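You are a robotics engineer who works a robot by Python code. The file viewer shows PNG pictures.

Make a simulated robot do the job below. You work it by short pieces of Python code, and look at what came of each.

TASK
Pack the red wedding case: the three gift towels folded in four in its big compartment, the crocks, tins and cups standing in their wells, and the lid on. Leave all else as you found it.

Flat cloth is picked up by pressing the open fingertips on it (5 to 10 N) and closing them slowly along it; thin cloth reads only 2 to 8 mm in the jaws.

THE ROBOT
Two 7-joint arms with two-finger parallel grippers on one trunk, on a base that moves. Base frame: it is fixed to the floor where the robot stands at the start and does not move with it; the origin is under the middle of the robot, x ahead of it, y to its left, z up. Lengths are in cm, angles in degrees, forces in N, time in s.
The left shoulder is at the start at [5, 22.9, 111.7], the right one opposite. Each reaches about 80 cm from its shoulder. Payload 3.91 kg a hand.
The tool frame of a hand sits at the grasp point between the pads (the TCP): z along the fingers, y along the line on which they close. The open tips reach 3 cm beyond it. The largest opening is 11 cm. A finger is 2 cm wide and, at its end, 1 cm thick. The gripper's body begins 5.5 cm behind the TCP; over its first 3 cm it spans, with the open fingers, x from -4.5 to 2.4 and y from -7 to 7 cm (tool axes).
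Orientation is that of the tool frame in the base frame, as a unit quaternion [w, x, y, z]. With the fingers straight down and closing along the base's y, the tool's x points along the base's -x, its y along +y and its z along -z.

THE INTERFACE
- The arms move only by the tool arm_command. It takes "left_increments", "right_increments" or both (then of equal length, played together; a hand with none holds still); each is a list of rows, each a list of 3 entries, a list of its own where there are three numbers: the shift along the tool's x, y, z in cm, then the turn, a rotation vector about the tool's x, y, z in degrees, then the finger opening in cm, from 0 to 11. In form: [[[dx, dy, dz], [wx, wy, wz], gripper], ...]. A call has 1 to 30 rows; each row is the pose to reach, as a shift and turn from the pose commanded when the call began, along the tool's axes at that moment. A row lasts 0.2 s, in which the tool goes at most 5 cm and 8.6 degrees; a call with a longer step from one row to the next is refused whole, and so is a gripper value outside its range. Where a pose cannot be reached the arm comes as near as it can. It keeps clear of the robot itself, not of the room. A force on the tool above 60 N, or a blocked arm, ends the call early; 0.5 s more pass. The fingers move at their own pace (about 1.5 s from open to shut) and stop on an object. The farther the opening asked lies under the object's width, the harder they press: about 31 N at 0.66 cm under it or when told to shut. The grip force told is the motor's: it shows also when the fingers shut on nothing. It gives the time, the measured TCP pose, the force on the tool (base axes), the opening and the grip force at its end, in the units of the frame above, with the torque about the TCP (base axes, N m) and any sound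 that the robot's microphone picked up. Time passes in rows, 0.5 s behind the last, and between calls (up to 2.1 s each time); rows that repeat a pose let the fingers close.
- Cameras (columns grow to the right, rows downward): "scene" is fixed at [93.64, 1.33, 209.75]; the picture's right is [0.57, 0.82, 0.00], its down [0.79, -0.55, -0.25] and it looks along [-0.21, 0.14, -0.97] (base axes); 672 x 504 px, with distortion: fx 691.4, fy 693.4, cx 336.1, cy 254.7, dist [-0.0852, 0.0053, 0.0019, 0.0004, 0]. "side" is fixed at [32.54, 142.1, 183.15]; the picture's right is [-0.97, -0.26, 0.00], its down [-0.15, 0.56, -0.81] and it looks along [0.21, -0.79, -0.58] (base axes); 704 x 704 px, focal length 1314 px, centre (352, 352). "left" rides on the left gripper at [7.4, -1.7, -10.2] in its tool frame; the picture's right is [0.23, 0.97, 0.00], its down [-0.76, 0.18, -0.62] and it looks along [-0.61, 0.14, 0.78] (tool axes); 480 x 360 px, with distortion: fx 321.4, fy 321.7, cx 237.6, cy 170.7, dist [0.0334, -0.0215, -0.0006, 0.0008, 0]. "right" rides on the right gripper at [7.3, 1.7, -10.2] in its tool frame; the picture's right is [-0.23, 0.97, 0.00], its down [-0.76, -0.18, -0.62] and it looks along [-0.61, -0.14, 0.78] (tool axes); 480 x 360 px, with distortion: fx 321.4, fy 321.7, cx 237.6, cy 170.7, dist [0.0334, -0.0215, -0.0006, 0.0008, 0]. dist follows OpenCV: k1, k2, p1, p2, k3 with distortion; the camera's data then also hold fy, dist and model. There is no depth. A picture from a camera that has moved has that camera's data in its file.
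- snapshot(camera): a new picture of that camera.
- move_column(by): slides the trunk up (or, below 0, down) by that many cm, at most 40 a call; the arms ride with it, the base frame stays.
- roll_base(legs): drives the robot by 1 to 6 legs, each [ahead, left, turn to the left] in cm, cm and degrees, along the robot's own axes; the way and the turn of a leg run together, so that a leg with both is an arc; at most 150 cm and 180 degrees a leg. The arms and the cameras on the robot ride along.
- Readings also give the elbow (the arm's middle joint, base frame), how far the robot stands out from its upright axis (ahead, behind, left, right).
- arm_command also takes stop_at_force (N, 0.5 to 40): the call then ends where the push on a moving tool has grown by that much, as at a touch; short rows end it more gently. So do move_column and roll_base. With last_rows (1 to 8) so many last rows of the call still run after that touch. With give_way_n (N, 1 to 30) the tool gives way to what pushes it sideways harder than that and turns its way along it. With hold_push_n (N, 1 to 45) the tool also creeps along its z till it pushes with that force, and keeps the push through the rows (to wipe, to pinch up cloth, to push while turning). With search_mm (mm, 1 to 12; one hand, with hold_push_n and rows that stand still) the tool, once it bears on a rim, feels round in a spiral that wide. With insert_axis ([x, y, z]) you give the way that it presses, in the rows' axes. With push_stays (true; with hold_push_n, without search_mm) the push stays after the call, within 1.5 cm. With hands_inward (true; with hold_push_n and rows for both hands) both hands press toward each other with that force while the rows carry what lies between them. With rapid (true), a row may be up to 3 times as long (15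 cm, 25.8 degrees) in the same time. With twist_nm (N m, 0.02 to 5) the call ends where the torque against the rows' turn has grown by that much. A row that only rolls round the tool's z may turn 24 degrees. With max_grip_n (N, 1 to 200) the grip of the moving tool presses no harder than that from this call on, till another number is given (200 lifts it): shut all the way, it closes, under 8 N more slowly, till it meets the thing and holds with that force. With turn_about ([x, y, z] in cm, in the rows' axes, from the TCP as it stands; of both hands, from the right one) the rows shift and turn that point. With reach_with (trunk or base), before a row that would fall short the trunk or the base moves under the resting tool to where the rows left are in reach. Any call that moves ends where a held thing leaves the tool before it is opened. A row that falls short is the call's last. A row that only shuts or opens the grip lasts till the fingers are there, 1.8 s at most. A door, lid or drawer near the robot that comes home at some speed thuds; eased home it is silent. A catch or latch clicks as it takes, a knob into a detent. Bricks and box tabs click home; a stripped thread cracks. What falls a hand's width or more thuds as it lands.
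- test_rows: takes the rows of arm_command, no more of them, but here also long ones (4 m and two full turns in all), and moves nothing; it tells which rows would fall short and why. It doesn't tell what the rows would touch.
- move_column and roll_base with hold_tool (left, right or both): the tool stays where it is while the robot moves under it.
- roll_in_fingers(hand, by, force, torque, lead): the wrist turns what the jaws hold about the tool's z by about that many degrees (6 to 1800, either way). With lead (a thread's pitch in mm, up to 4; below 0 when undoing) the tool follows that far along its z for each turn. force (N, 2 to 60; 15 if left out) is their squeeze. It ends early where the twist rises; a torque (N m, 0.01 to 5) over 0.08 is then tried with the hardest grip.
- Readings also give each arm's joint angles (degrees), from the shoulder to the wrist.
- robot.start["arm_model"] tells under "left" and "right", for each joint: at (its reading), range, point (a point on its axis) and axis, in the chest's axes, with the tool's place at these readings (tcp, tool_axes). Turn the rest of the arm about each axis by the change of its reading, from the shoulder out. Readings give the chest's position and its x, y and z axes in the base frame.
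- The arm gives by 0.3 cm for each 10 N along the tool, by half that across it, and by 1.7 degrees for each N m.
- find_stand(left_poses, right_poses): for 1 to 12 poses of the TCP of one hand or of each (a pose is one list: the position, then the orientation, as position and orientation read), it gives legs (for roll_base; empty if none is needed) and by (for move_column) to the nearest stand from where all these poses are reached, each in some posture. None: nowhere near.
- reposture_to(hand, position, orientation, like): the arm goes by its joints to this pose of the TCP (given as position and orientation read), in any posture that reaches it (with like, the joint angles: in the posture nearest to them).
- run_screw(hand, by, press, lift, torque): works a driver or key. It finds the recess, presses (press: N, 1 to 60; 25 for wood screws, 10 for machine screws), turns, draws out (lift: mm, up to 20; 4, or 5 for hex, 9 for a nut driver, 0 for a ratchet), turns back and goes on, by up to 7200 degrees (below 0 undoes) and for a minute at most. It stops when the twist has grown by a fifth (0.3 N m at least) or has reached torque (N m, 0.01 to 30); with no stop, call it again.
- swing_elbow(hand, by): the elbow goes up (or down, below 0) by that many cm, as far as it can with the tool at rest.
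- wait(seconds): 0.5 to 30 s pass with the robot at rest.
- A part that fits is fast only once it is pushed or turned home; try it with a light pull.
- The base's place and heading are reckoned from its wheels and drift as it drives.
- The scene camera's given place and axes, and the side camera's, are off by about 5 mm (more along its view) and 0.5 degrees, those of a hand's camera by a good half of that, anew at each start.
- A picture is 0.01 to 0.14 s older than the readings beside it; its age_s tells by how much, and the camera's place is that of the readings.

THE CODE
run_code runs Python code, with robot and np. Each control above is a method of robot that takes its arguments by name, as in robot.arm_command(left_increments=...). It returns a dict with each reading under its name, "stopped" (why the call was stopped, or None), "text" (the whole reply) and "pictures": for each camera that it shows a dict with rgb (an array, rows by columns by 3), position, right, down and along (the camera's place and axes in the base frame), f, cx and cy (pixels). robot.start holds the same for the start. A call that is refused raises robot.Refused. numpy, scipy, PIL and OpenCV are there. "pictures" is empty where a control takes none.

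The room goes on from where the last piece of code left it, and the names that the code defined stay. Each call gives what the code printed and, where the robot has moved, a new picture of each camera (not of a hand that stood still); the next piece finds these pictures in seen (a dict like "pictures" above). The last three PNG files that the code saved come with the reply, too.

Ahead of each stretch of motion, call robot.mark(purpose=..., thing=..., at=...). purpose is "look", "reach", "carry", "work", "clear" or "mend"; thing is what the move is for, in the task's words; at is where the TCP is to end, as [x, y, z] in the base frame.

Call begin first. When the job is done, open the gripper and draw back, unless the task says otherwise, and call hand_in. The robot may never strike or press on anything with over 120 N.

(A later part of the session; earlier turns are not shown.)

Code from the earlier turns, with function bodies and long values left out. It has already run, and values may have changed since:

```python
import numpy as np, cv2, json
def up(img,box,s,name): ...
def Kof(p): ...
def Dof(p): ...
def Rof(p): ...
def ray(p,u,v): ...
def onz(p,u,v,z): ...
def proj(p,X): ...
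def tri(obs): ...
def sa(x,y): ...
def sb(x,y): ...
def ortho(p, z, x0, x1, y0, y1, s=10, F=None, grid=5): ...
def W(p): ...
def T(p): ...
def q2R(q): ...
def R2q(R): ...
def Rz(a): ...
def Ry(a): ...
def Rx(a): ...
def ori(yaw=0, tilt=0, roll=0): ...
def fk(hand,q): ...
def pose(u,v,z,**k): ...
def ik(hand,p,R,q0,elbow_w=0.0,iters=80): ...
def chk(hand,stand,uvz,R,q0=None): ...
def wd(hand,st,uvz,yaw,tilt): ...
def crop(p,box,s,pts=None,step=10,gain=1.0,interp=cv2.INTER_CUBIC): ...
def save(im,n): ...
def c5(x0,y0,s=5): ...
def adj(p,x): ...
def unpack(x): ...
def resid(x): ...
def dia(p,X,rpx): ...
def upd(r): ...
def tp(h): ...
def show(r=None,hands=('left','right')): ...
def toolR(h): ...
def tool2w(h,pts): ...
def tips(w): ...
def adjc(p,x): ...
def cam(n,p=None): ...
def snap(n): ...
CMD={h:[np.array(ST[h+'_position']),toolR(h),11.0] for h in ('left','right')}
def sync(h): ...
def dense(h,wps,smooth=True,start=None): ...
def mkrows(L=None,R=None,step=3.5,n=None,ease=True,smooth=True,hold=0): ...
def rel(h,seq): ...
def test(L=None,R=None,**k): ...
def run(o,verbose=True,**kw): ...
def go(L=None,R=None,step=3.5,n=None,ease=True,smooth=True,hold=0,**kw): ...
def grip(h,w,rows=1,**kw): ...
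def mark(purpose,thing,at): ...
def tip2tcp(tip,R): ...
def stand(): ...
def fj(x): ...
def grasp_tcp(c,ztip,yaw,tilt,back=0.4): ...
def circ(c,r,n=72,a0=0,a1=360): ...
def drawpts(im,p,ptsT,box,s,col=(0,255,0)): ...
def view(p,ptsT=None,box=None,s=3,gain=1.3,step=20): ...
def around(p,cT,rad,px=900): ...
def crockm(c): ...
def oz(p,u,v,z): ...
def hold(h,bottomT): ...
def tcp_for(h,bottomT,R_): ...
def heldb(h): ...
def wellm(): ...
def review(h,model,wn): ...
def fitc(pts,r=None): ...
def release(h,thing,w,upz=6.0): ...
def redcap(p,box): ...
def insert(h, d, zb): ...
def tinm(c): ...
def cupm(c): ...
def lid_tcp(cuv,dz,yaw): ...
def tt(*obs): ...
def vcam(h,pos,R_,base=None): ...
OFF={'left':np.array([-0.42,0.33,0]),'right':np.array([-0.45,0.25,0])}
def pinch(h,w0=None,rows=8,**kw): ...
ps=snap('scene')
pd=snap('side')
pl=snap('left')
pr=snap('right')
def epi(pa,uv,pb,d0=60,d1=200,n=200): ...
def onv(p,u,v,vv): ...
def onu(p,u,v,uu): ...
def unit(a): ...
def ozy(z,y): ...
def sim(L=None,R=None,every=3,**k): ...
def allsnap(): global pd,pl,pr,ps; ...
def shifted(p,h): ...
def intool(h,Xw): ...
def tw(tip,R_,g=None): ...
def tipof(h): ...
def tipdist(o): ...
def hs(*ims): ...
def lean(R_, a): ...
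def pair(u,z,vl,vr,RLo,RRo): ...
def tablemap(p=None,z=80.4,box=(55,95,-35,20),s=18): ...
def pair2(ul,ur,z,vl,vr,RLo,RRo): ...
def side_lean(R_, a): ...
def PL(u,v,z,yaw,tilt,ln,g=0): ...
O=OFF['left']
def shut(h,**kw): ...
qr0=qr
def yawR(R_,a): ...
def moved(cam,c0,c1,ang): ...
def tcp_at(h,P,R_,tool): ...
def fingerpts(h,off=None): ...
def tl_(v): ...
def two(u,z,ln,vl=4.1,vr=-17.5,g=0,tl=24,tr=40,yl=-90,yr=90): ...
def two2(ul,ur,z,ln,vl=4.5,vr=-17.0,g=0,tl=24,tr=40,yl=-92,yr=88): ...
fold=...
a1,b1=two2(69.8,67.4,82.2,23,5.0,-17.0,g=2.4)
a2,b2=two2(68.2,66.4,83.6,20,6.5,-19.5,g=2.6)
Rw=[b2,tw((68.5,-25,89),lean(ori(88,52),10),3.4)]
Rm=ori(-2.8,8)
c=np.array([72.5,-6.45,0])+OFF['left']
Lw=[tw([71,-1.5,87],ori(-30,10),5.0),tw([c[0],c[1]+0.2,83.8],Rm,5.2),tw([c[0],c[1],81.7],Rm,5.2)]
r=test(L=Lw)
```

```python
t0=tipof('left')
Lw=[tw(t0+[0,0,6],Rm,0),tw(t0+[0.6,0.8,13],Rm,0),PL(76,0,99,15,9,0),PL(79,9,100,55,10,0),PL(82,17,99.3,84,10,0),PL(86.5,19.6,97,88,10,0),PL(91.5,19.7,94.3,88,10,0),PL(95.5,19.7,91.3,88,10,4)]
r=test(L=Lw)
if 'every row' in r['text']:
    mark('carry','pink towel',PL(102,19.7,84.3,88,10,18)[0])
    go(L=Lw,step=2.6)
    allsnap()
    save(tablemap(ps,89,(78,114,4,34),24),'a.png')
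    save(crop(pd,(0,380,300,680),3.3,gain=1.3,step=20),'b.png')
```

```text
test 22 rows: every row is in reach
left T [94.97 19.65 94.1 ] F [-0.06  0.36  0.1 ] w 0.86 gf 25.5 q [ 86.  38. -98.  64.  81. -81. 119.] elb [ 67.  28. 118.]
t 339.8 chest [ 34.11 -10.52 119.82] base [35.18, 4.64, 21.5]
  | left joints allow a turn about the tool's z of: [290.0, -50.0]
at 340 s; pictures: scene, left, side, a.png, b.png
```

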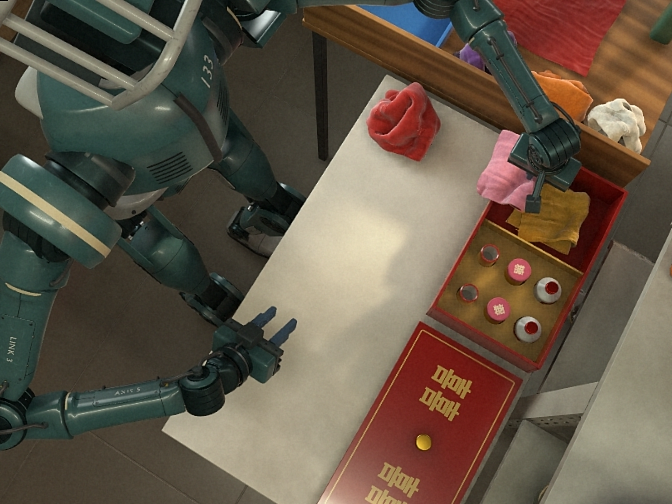

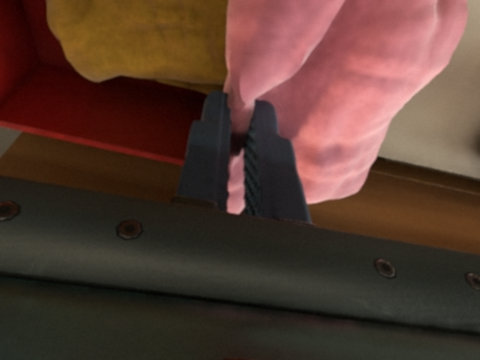

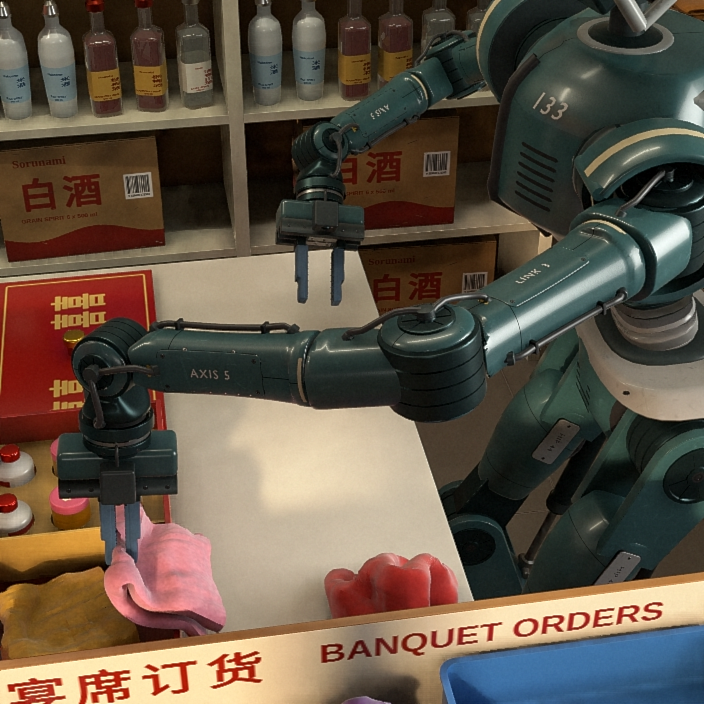

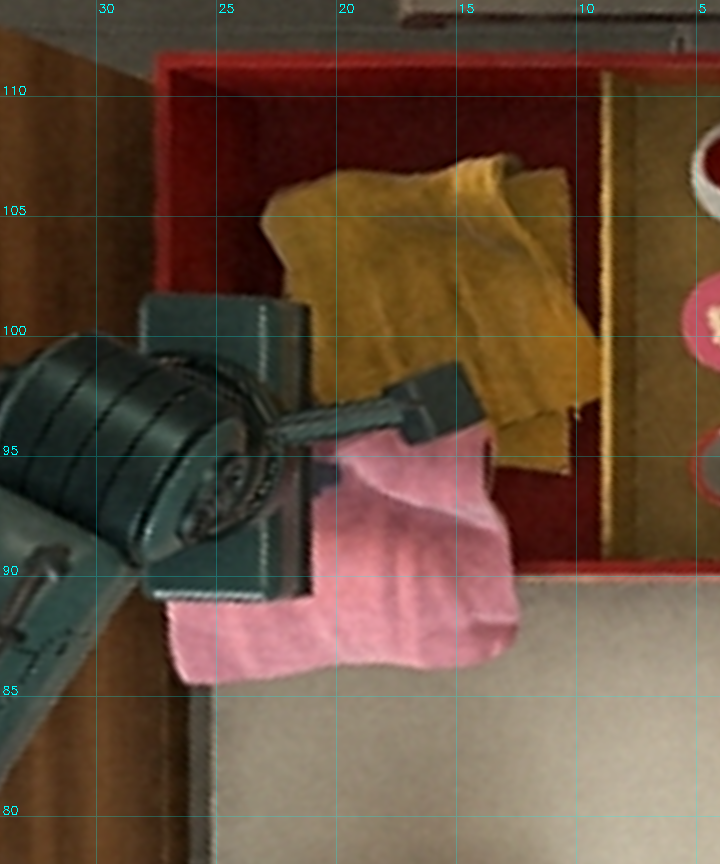

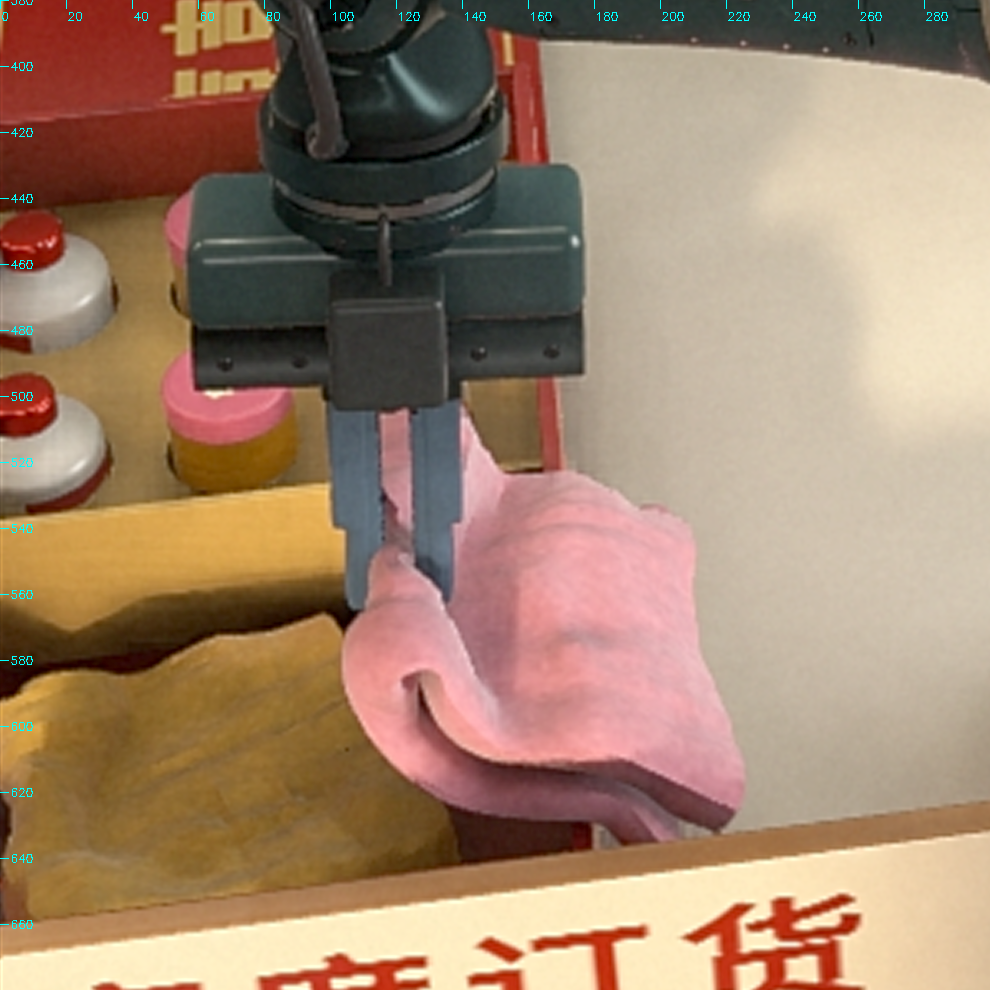

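```python
L2=[PL(98.8,19.1,87.8,88,10,10),PL(101,18.7,85.4,88,10,14),PL(102.7,18.6,84.2,88,10,18)]
test(L=L2)
go(L=L2,step=1.6)
allsnap()
save(tablemap(ps,83.5,(84,116,4,34),26),'a.png')
save(crop(pd,(0,440,260,680),3.6,gain=1.3,step=20),'b.png')
```

```text
test 4 rows: every row is in reach
left T [101.37  18.54  86.87] F [-0.96  0.55  1.2 ] w 0.84 gf 25.4 q [  79.   29. -100.   48.   74.  -60.  120.] elb [ 68.  24. 114.]
t 341.8 chest [ 34.12 -10.56 119.72] base [35.18, 4.64, 21.5]
  | left joints allow a turn about the tool's z of: [290.0, -50.0]
at 342 s; pictures: scene, left, side, a.png, b.png
```

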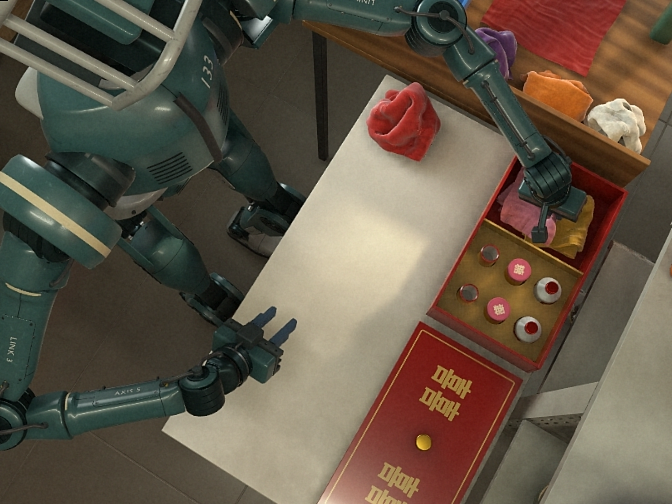

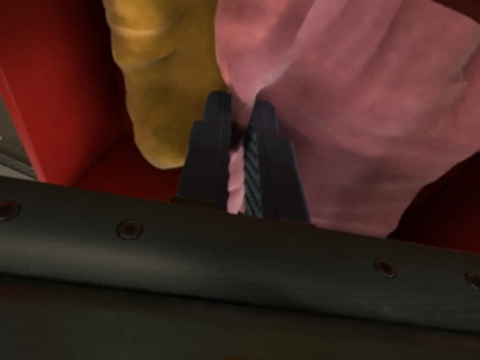

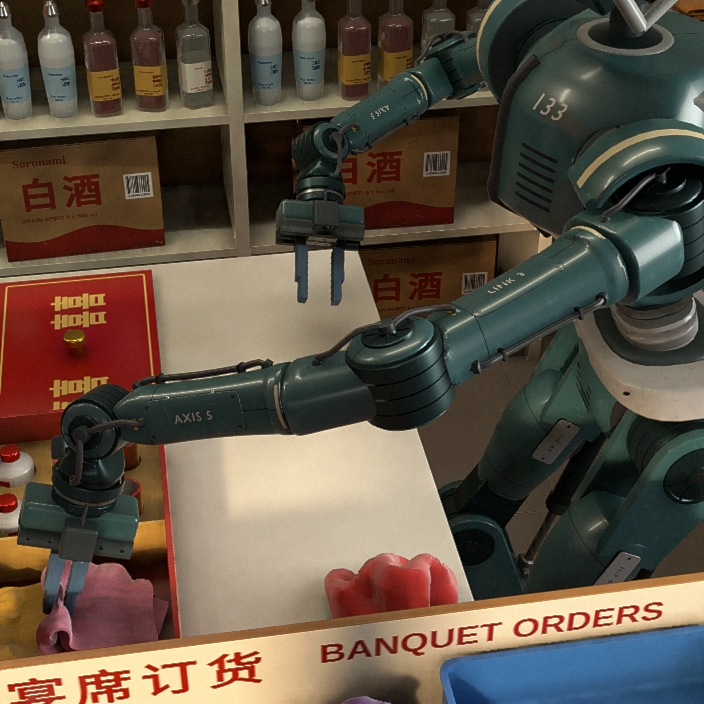

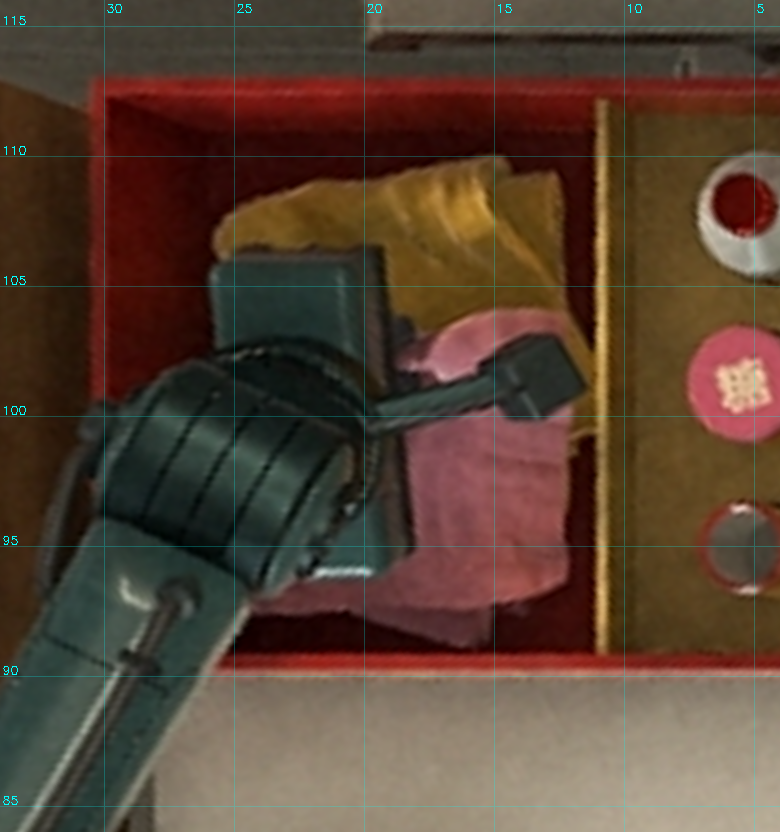

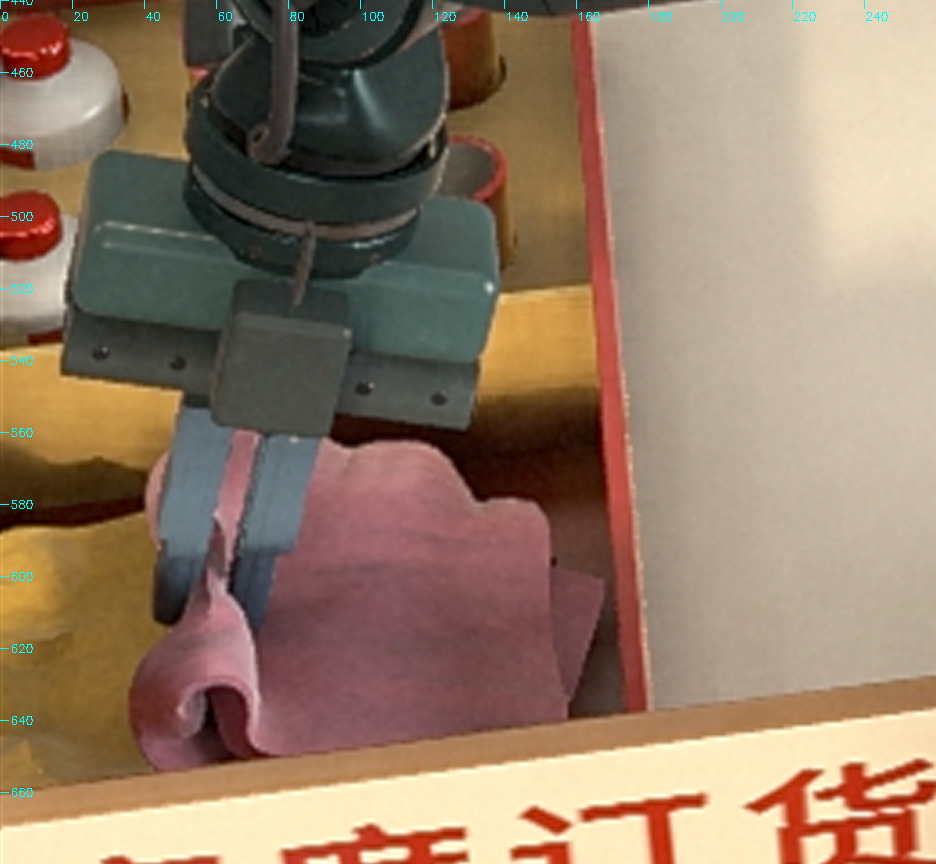

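```python
t0=tipof('left');R0=CMD['left'][1];ey=T(R0[:,1])
Ra=lean(ori(88,10),21);Rb=lean(ori(88,10),24)
Lw=[tw(t0-ey*0.7+[0,0,0.2],R0,2.2),tw(t0-ey*1.5+[0,0,0.4],Ra,3.8),tw(t0+[2.8,0,2.0],Rb,3.8),tw(t0+[2.2,0,5],Rb,3.8),tw(t0+[-3,-1,10],lean(ori(78,12),16),3.8),tw((84,15,94),ori(66,15),4.0),tw((75,13.5,92),ori(60,18),4.0)]
r=test(L=Lw)
if 'every row' in r['text']:
    mark('clear','pink towel',Lw[4][0])
    go(L=Lw[:2],n=4,ease=False)
    go(L=Lw[2:],step=2.8)
    allsnap()
    save(tablemap(ps,83.5,(84,116,4,34),26),'a.png')
    save(hs(crop(pd,(0,500,200,680),4,gain=1.3,step=20),crop(ps,(355,70,455,170),7.2,gain=1.4,step=10)),'b.png')
    save(crop(pl,(100,0,480,220),3.5,gain=1.5,step=20),'c.png')
```

```text
test 13 rows: every row is in reach
left T [102.59  18.61  87.51] F [-0.45  0.21  0.1 ] w 3.76 gf 0.1 q [ 79.  28. -99.  47.  72. -58. 120.] elb [ 68.  24. 114.]
t 343.1 chest [ 34.12 -10.55 119.72] base [35.18, 4.64, 21.5]
  | left joints allow a turn about the tool's z of: [290.0, -50.0]
left T [74.5  12.76 94.68] F [-0.36  0.17 -0.4 ] w 4.07 gf 0.0 q [  94.   54. -108.  124.   70.  -89.  135.] elb [ 61.  35. 120.]
t 346.2 chest [ 34.13 -10.54 119.33] base [35.18, 4.64, 21.5]
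  | left joints allow a turn about the tool's z of: [310.0, -40.0]
at 346 s; pictures: scene, left, side, a.png, b.png, c.png
```

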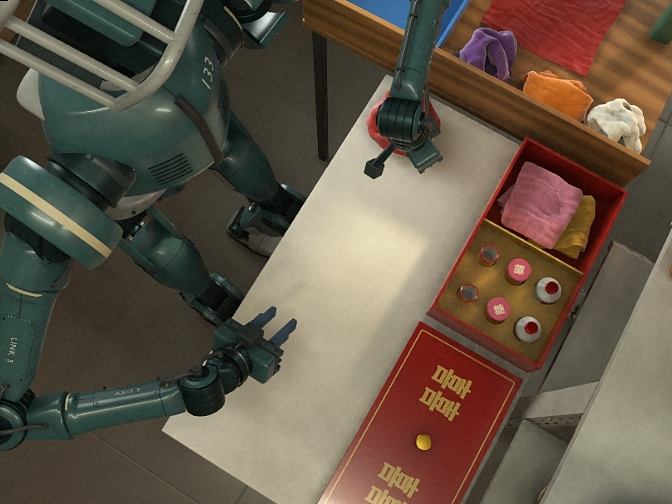

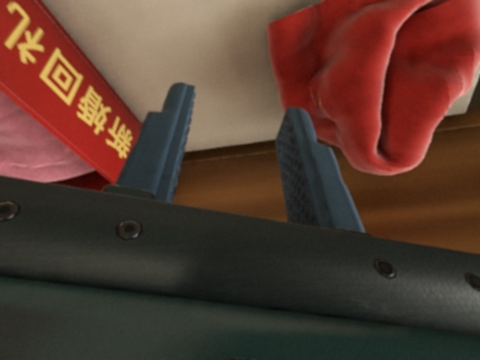

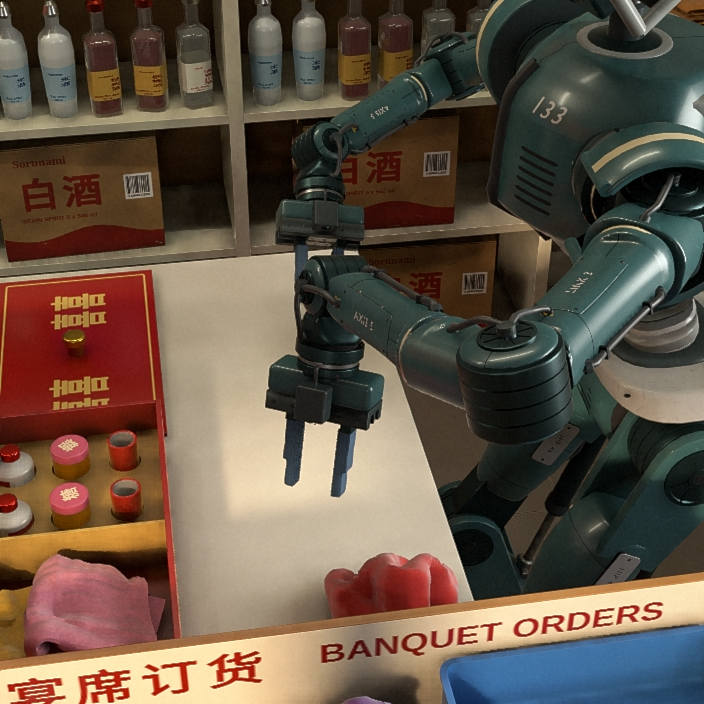

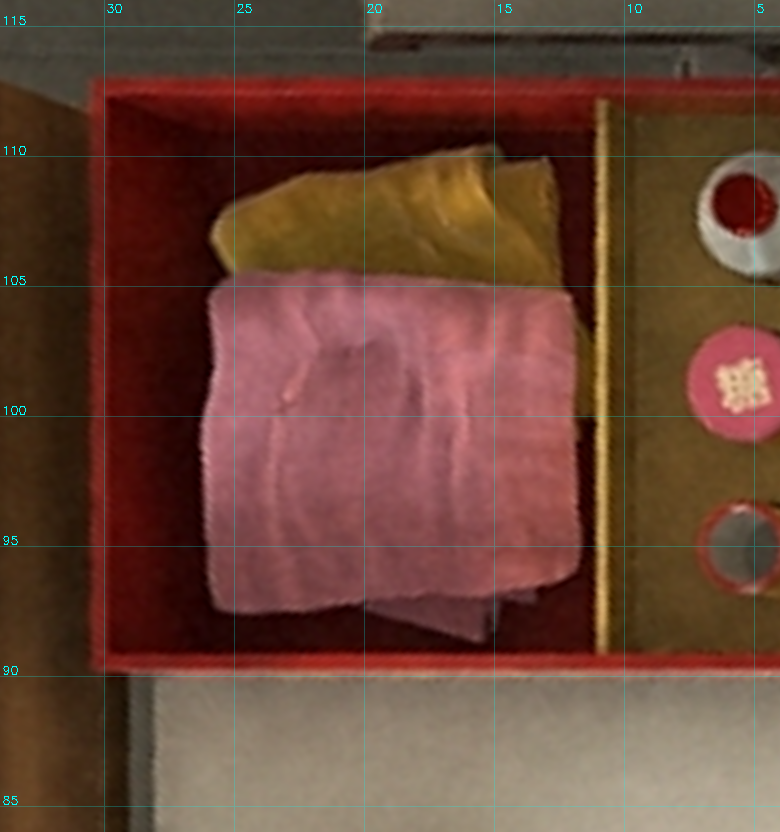

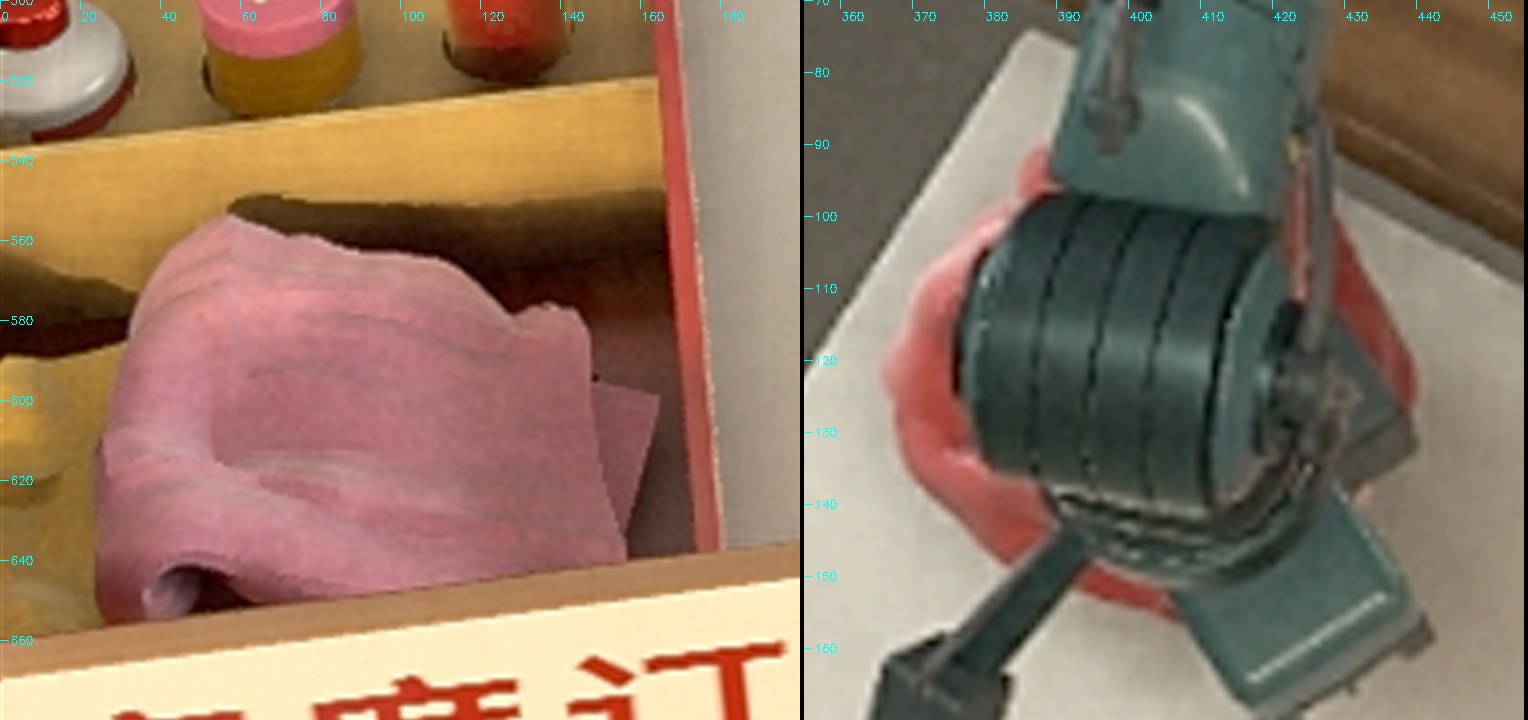

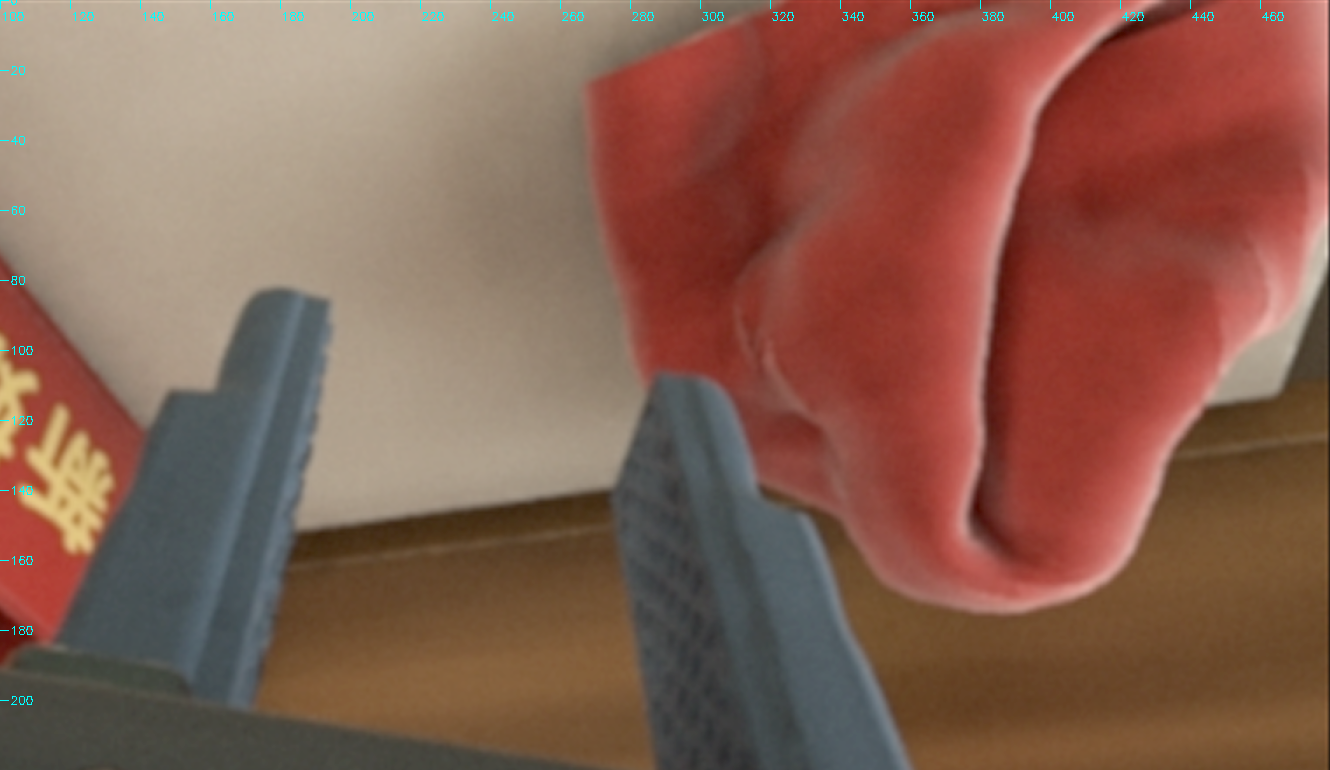

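```python
im=crop(pr,(235,80,345,160),11,gain=1.6,step=0)
save(np.ascontiguousarray(im[::-1,::-1]),'a.png')
im=crop(qr0,(170,200,260,260),10,gain=1.6,step=0)
ql=shifted(pl,'left')
print(oz(ql,268,25,81.2),oz(ql,315,5,81),oz(ql,284,105,82))
```

```text
[74.7  15.77 81.2 ] [71.43 15.33 81.  ] [74.9  22.82 82.  ]
at 346 s; pictures: a.png
```

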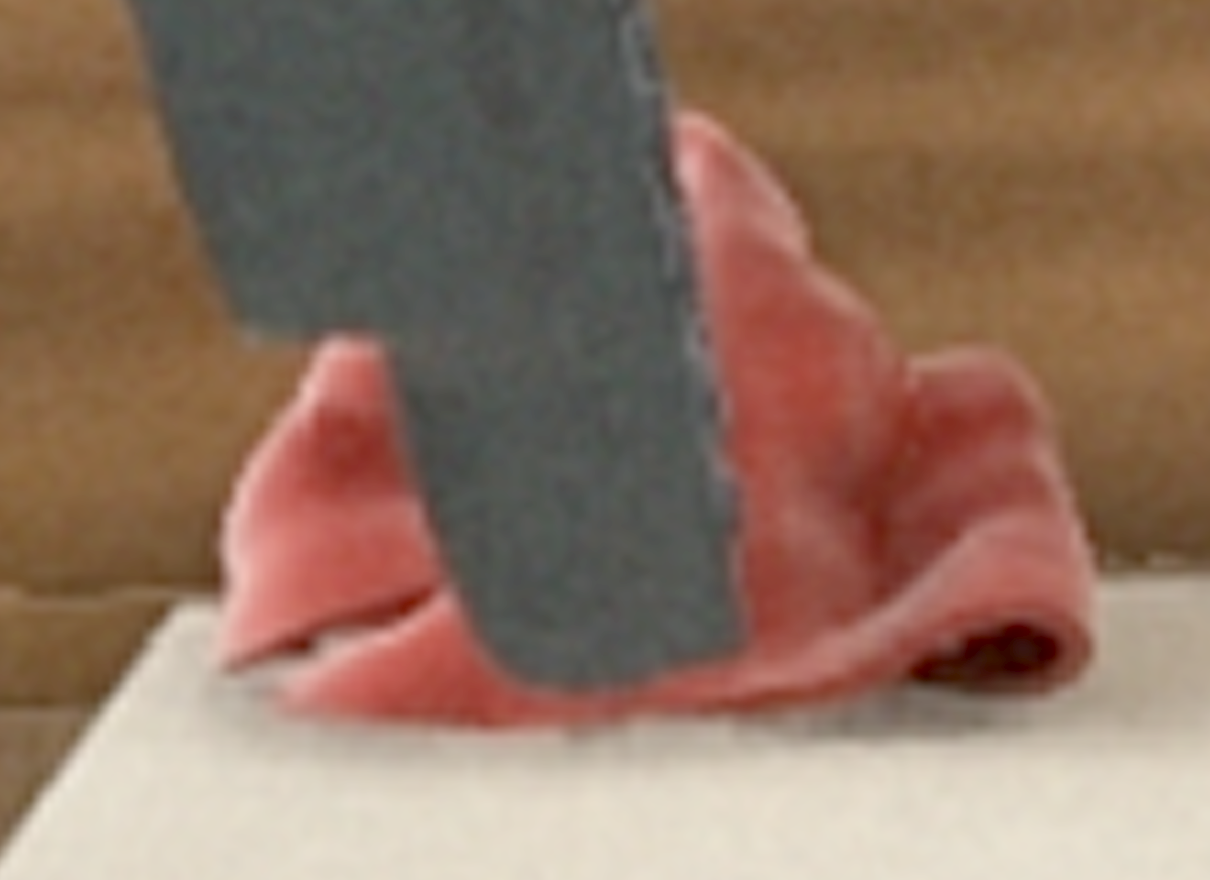

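```python
Rc=ori(80,4)
tg=np.array([73.3,17.2,0])+O
Lw=[tw([tg[0]+0.6,tg[1]-1.3,85.5],ori(76,7),4.0),tw([tg[0],tg[1],81.4],Rc,4.0)]
r=test(L=Lw+[tw([tg[0],tg[1],80.2],Rc,4.0)])
if 'every row' in r['text']:
    mark('reach','red towel',tip2tcp([tg[0],tg[1],80.5],Rc))
    go(L=Lw,step=2.5)
    go(L=[tw([tg[0],tg[1],80.1],Rc,4.0)],step=0.5,ease=False,stop_at_force=3)
    shut('left',max_grip_n=200)
    print(tipof('left'))
    allsnap()
    save(crop(pl,(100,0,480,220),3.2,gain=1.5,step=20),'c.png')
```

```text
test 6 rows: every row is in reach
left T [72.79 17.41 84.11] F [-0.58 -0.07  0.5 ] w 4.07 gf 0.0 q [  80.   63. -111.  114.   70.  -69.  140.] elb [ 57.  38. 116.]
t 348.3 chest [ 34.11 -10.53 119.41] base [35.18, 4.64, 21.5]
  | left joints allow a turn about the tool's z of: [310.0, -30.0]
STOPPED: stopped in row 3 (left hand): the force on the tool changed by as much as was asked; the commanded pose now lies on the row's line, as far along as the tool got
left T [72.84 17.41 83.09] F [-0.19  0.31  1.6 ] w 4.07 gf 0.0 q [  79.   62. -111.  113.   69.  -68.  140.] elb [ 57.  38. 116.]
t 349.8 chest [ 34.1  -10.54 119.4 ] base [35.18, 4.64, 21.5]
  | left joints allow a turn about the tool's z of: [320.0, -30.0] | stopped in row 3 (left hand): the force on the tool changed by as much as was asked; the commanded pose now lies on the row's line, as far along as the tool got
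left T [72.77 17.44 83.08] F [-0.94  0.1   2.  ] w 0.48 gf 30.5 q [  79.   63. -111.  113.   69.  -67.  140.] elb [ 57.  38. 116.]
t 356.9 chest [ 34.09 -10.54 119.41] base [35.18, 4.64, 21.5]
  | left joints allow a turn about the tool's z of: [320.0, -30.0]
[72.8  17.65 80.09]
at 357 s; pictures: scene, left, side, c.png
```

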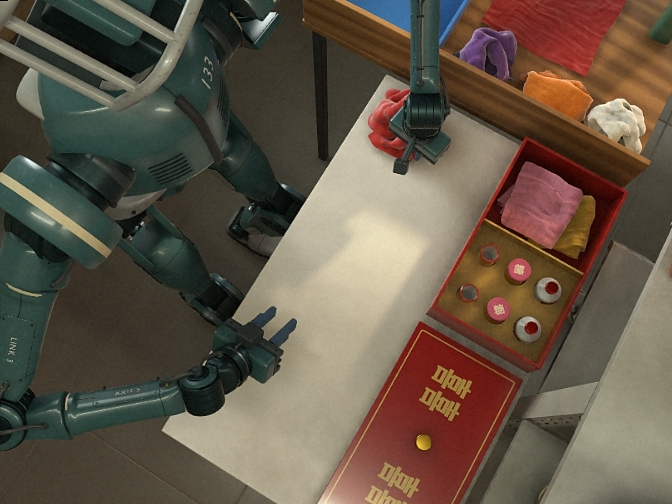

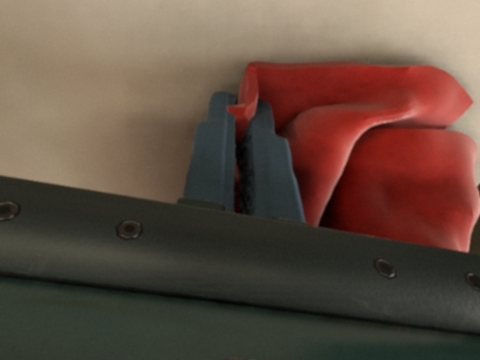

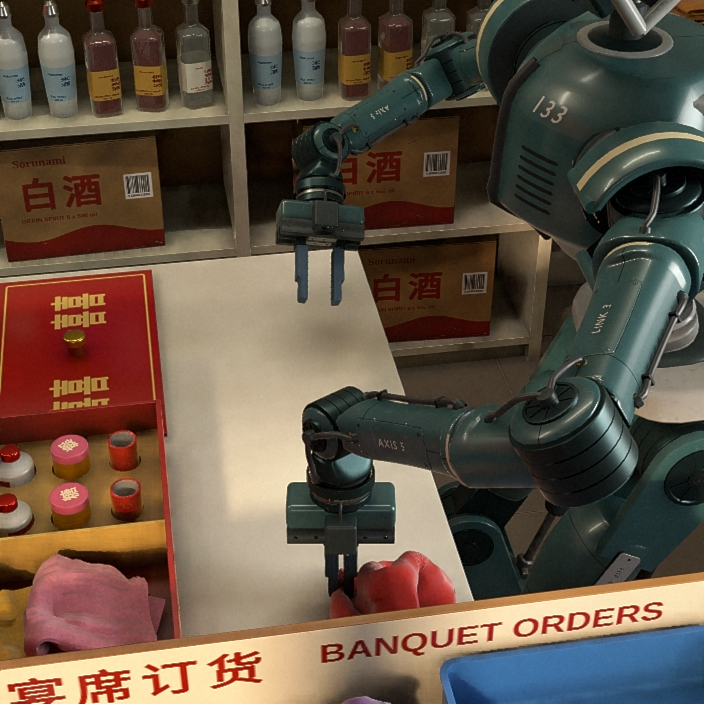

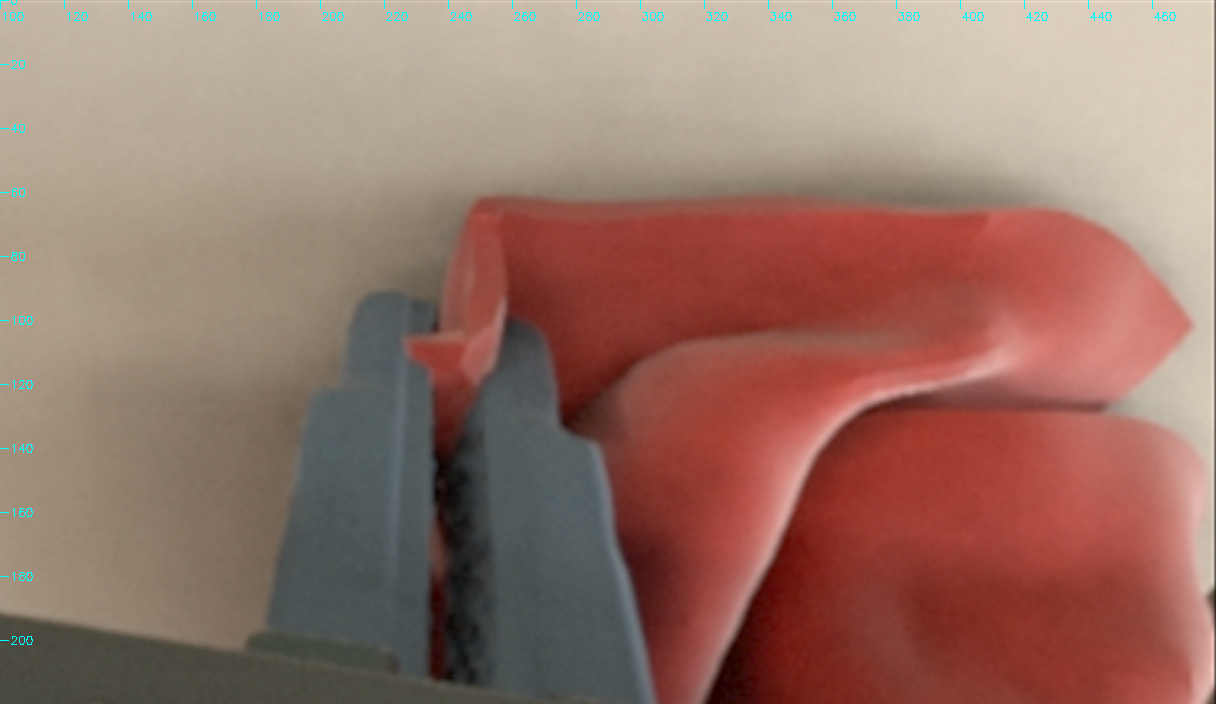

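```python
t0=tipof('left')
Lw=[tw(t0+[0.5,-2,7],ori(80,-8),0),tw((75,7,101),ori(84,-35),0),tw((76,-3,115),ori(88,-58),0)]
Rw=[tw((73,-26,95),ori(88,66),3.4),tw((76,-24,101),ori(90,78),3.4)]
sim(L=Lw,R=Rw,every=5);r=test(L=Lw,R=Rw)
if 'every row' in r['text']:
    mark('carry','red towel',Lw[-1][0])
    go(L=Lw,R=Rw,step=2.8,hold=2)
    allsnap()
    save(crop(pd,(160,160,400,500),3,gain=1.5,step=20),'b.png')
    save(crop(ps,(320,140,470,310),5.5,gain=1.4,step=10),'c.png')
    save(np.ascontiguousarray(crop(pr,(60,0,420,240),3,gain=1.6,step=20)),'a.png')
```

```text
l 4 [74. 13. 96.] q [ 67.  71. -74. 115.  98. -76. 126.] el [ 53.  40. 115.] wr [ 75.  20. 114.] 0.0 0.0
l 9 [ 76.   4. 110.] q [ 79.  66. -69. 113. 124. -68. 132.] el [ 56.  39. 117.] wr [ 77.  18. 123.] 0.0 0.0
l 12 [ 76.  -0. 117.] q [ 81.  61. -65. 112. 129. -62. 138.] el [ 58.  37. 118.] wr [ 77.  16. 127.] 0.0 0.0
r 4 [ 71. -29.  94.] q [ 19.  58. -33. 111. -66.  59. 107.] el [ 44. -60. 104.] wr [ 70. -45. 103.] 0.0 0.0
r 9 [ 75. -28.  99.] q [ 26.  53. -32. 103. -55.  66. 105.] el [ 47. -58. 103.] wr [ 74. -46. 105.] 0.0 0.0
r 12 [ 76. -27. 102.] q [ 30.  50. -33. 100. -50.  66. 105.] el [ 49. -57. 102.] wr [ 76. -46. 106.] 0.0 0.0
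test 13 rows: every row is in reach
left T [ 76.02  -0.34 116.61] F [ 0.65 -0.74  0.1 ] w 0.48 gf 30.7 q [ 95.  63. -82. 112. 137. -57. 131.] elb [ 57.  38. 121.]
right T [ 75.99 -27.04 101.61] F [-1.71 -0.87 -3.4 ] w 3.3 gf 0.0 q [ 28.  48. -30. 100. -52.  68. 106.] elb [ 48. -57. 101.]
t 360.5 chest [ 34.11 -10.52 119.42] base [35.18, 4.64, 21.5]
  | left joints allow a turn about the tool's z of: [320.0, -60.0] | right joints allow a turn about the tool's z of: [80.0, -290.0]
at 361 s; pictures: scene, right, left, side, b.png, c.png, a.png
```

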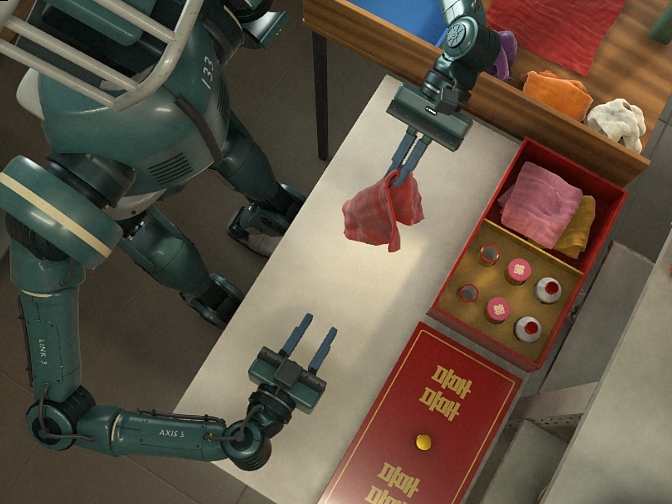

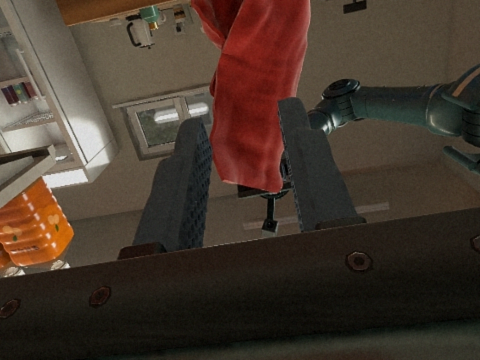

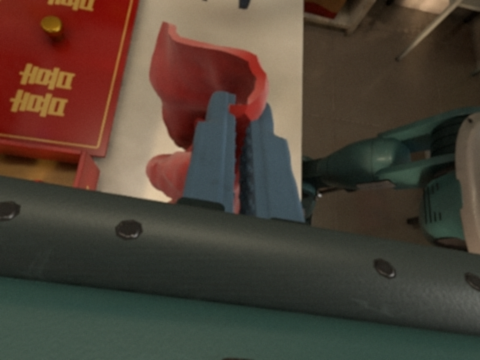

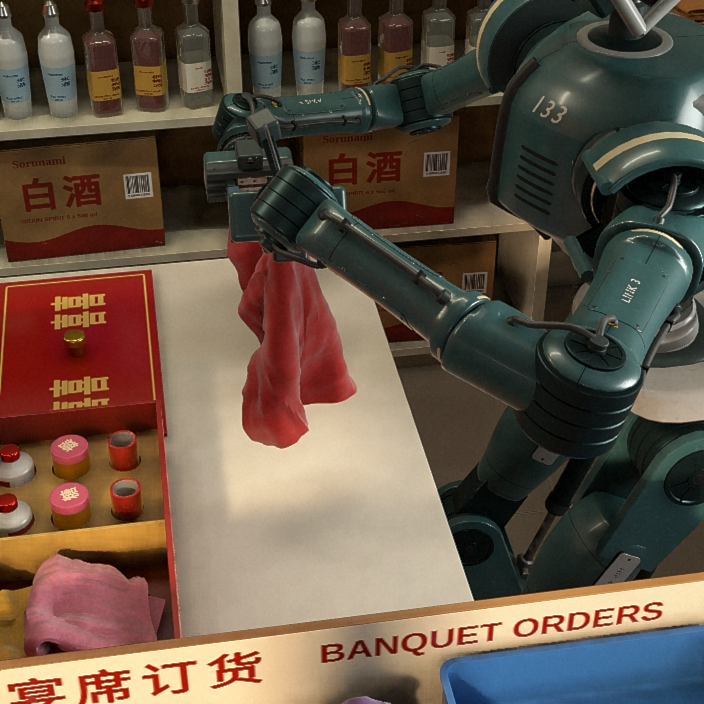

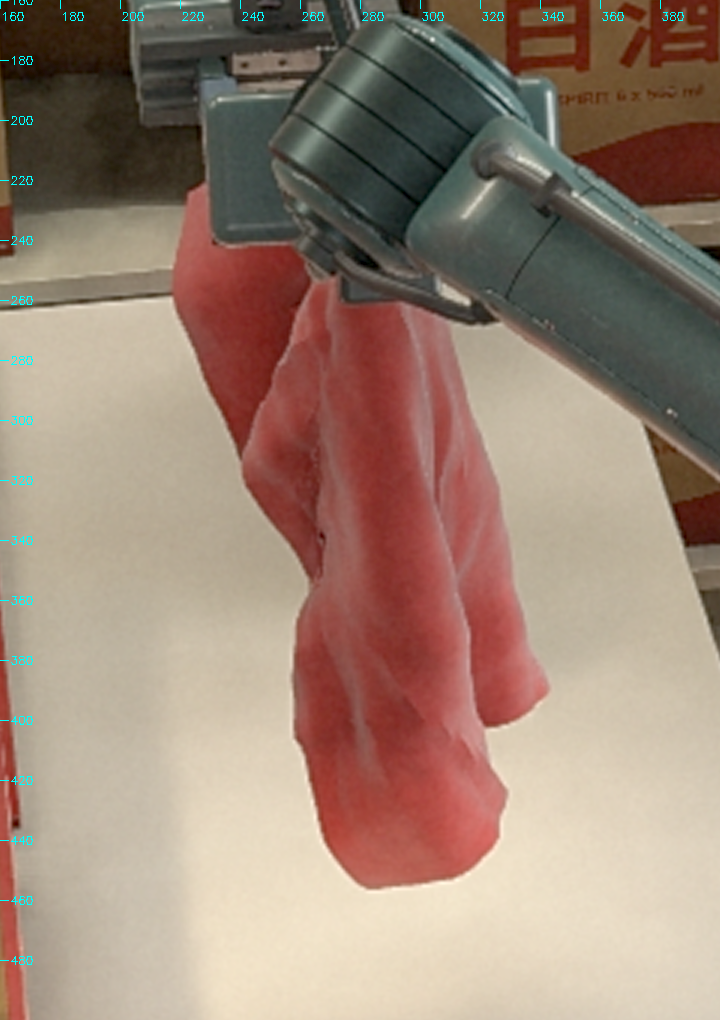

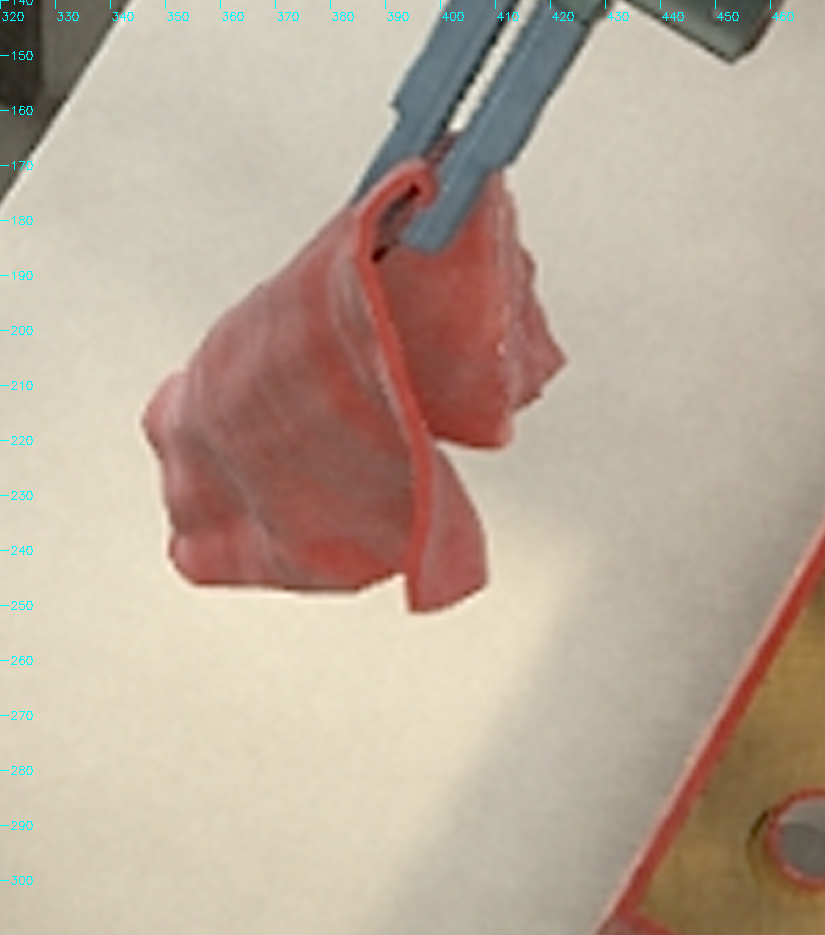

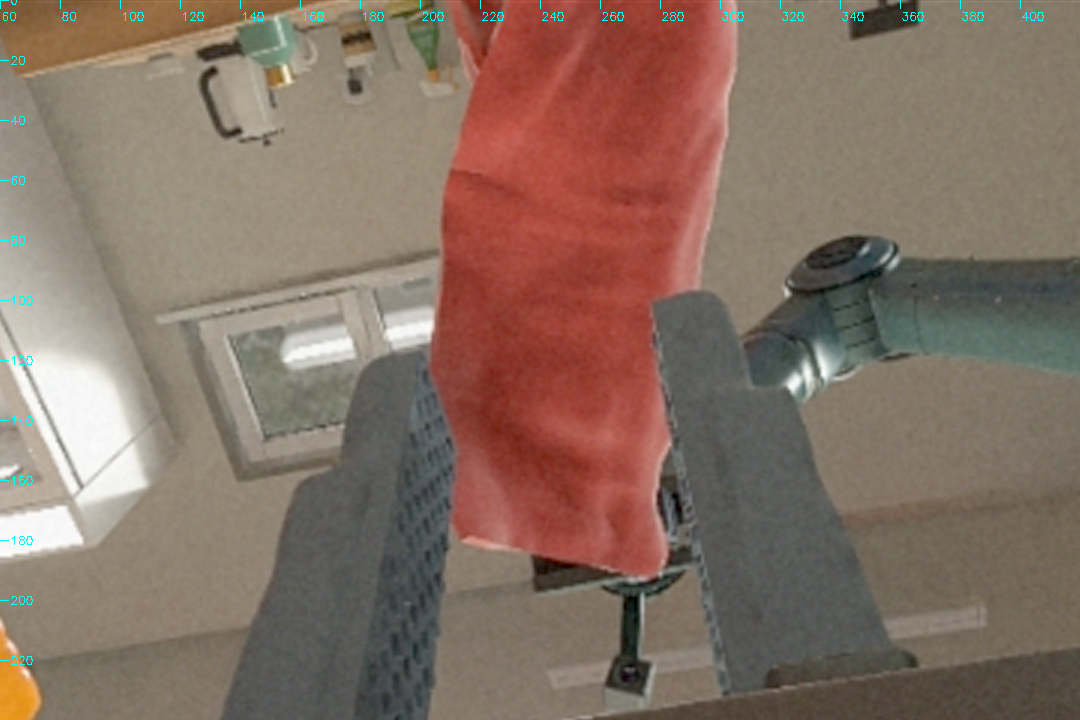

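```python
allsnap()
ql=shifted(pl,'left');qr=shifted(pr,'right')
save(crop(pl,(120,0,320,220),4.5,gain=1.7,step=20),'a.png')
save(crop(ps,(335,155,435,265),9,gain=1.5,step=10),'b.png')
print(tipof('left')-O)
print(tt((ps,395,251),(ql,165,24)),tt((ps,395,251),(qr,212,179)),tt((ql,165,24),(qr,212,179)))
print(tt((ps,423,206),(pd,283,455)),tt((ps,346,217),(pd,343,390)),tt((ps,411,221),(pd,241,313)))
```

```text
[ 76.34  -3.22 115.03]
(array([ 80.82, -10.96, 111.14]), [0.09, 0.09]) (array([ 81.26, -10.84, 110.17]), [0.58, 0.58]) (array([ 81.3 , -12.85, 109.12]), [0.08, 0.08])
(array([78.58,  4.89, 89.83]), [1.33, 1.33]) (array([69.01, -4.46, 90.8 ]), [0.02, 0.02]) (array([ 80.26,  -3.31, 103.64]), [0.12, 0.12])
at 364 s; pictures: a.png, b.png
```

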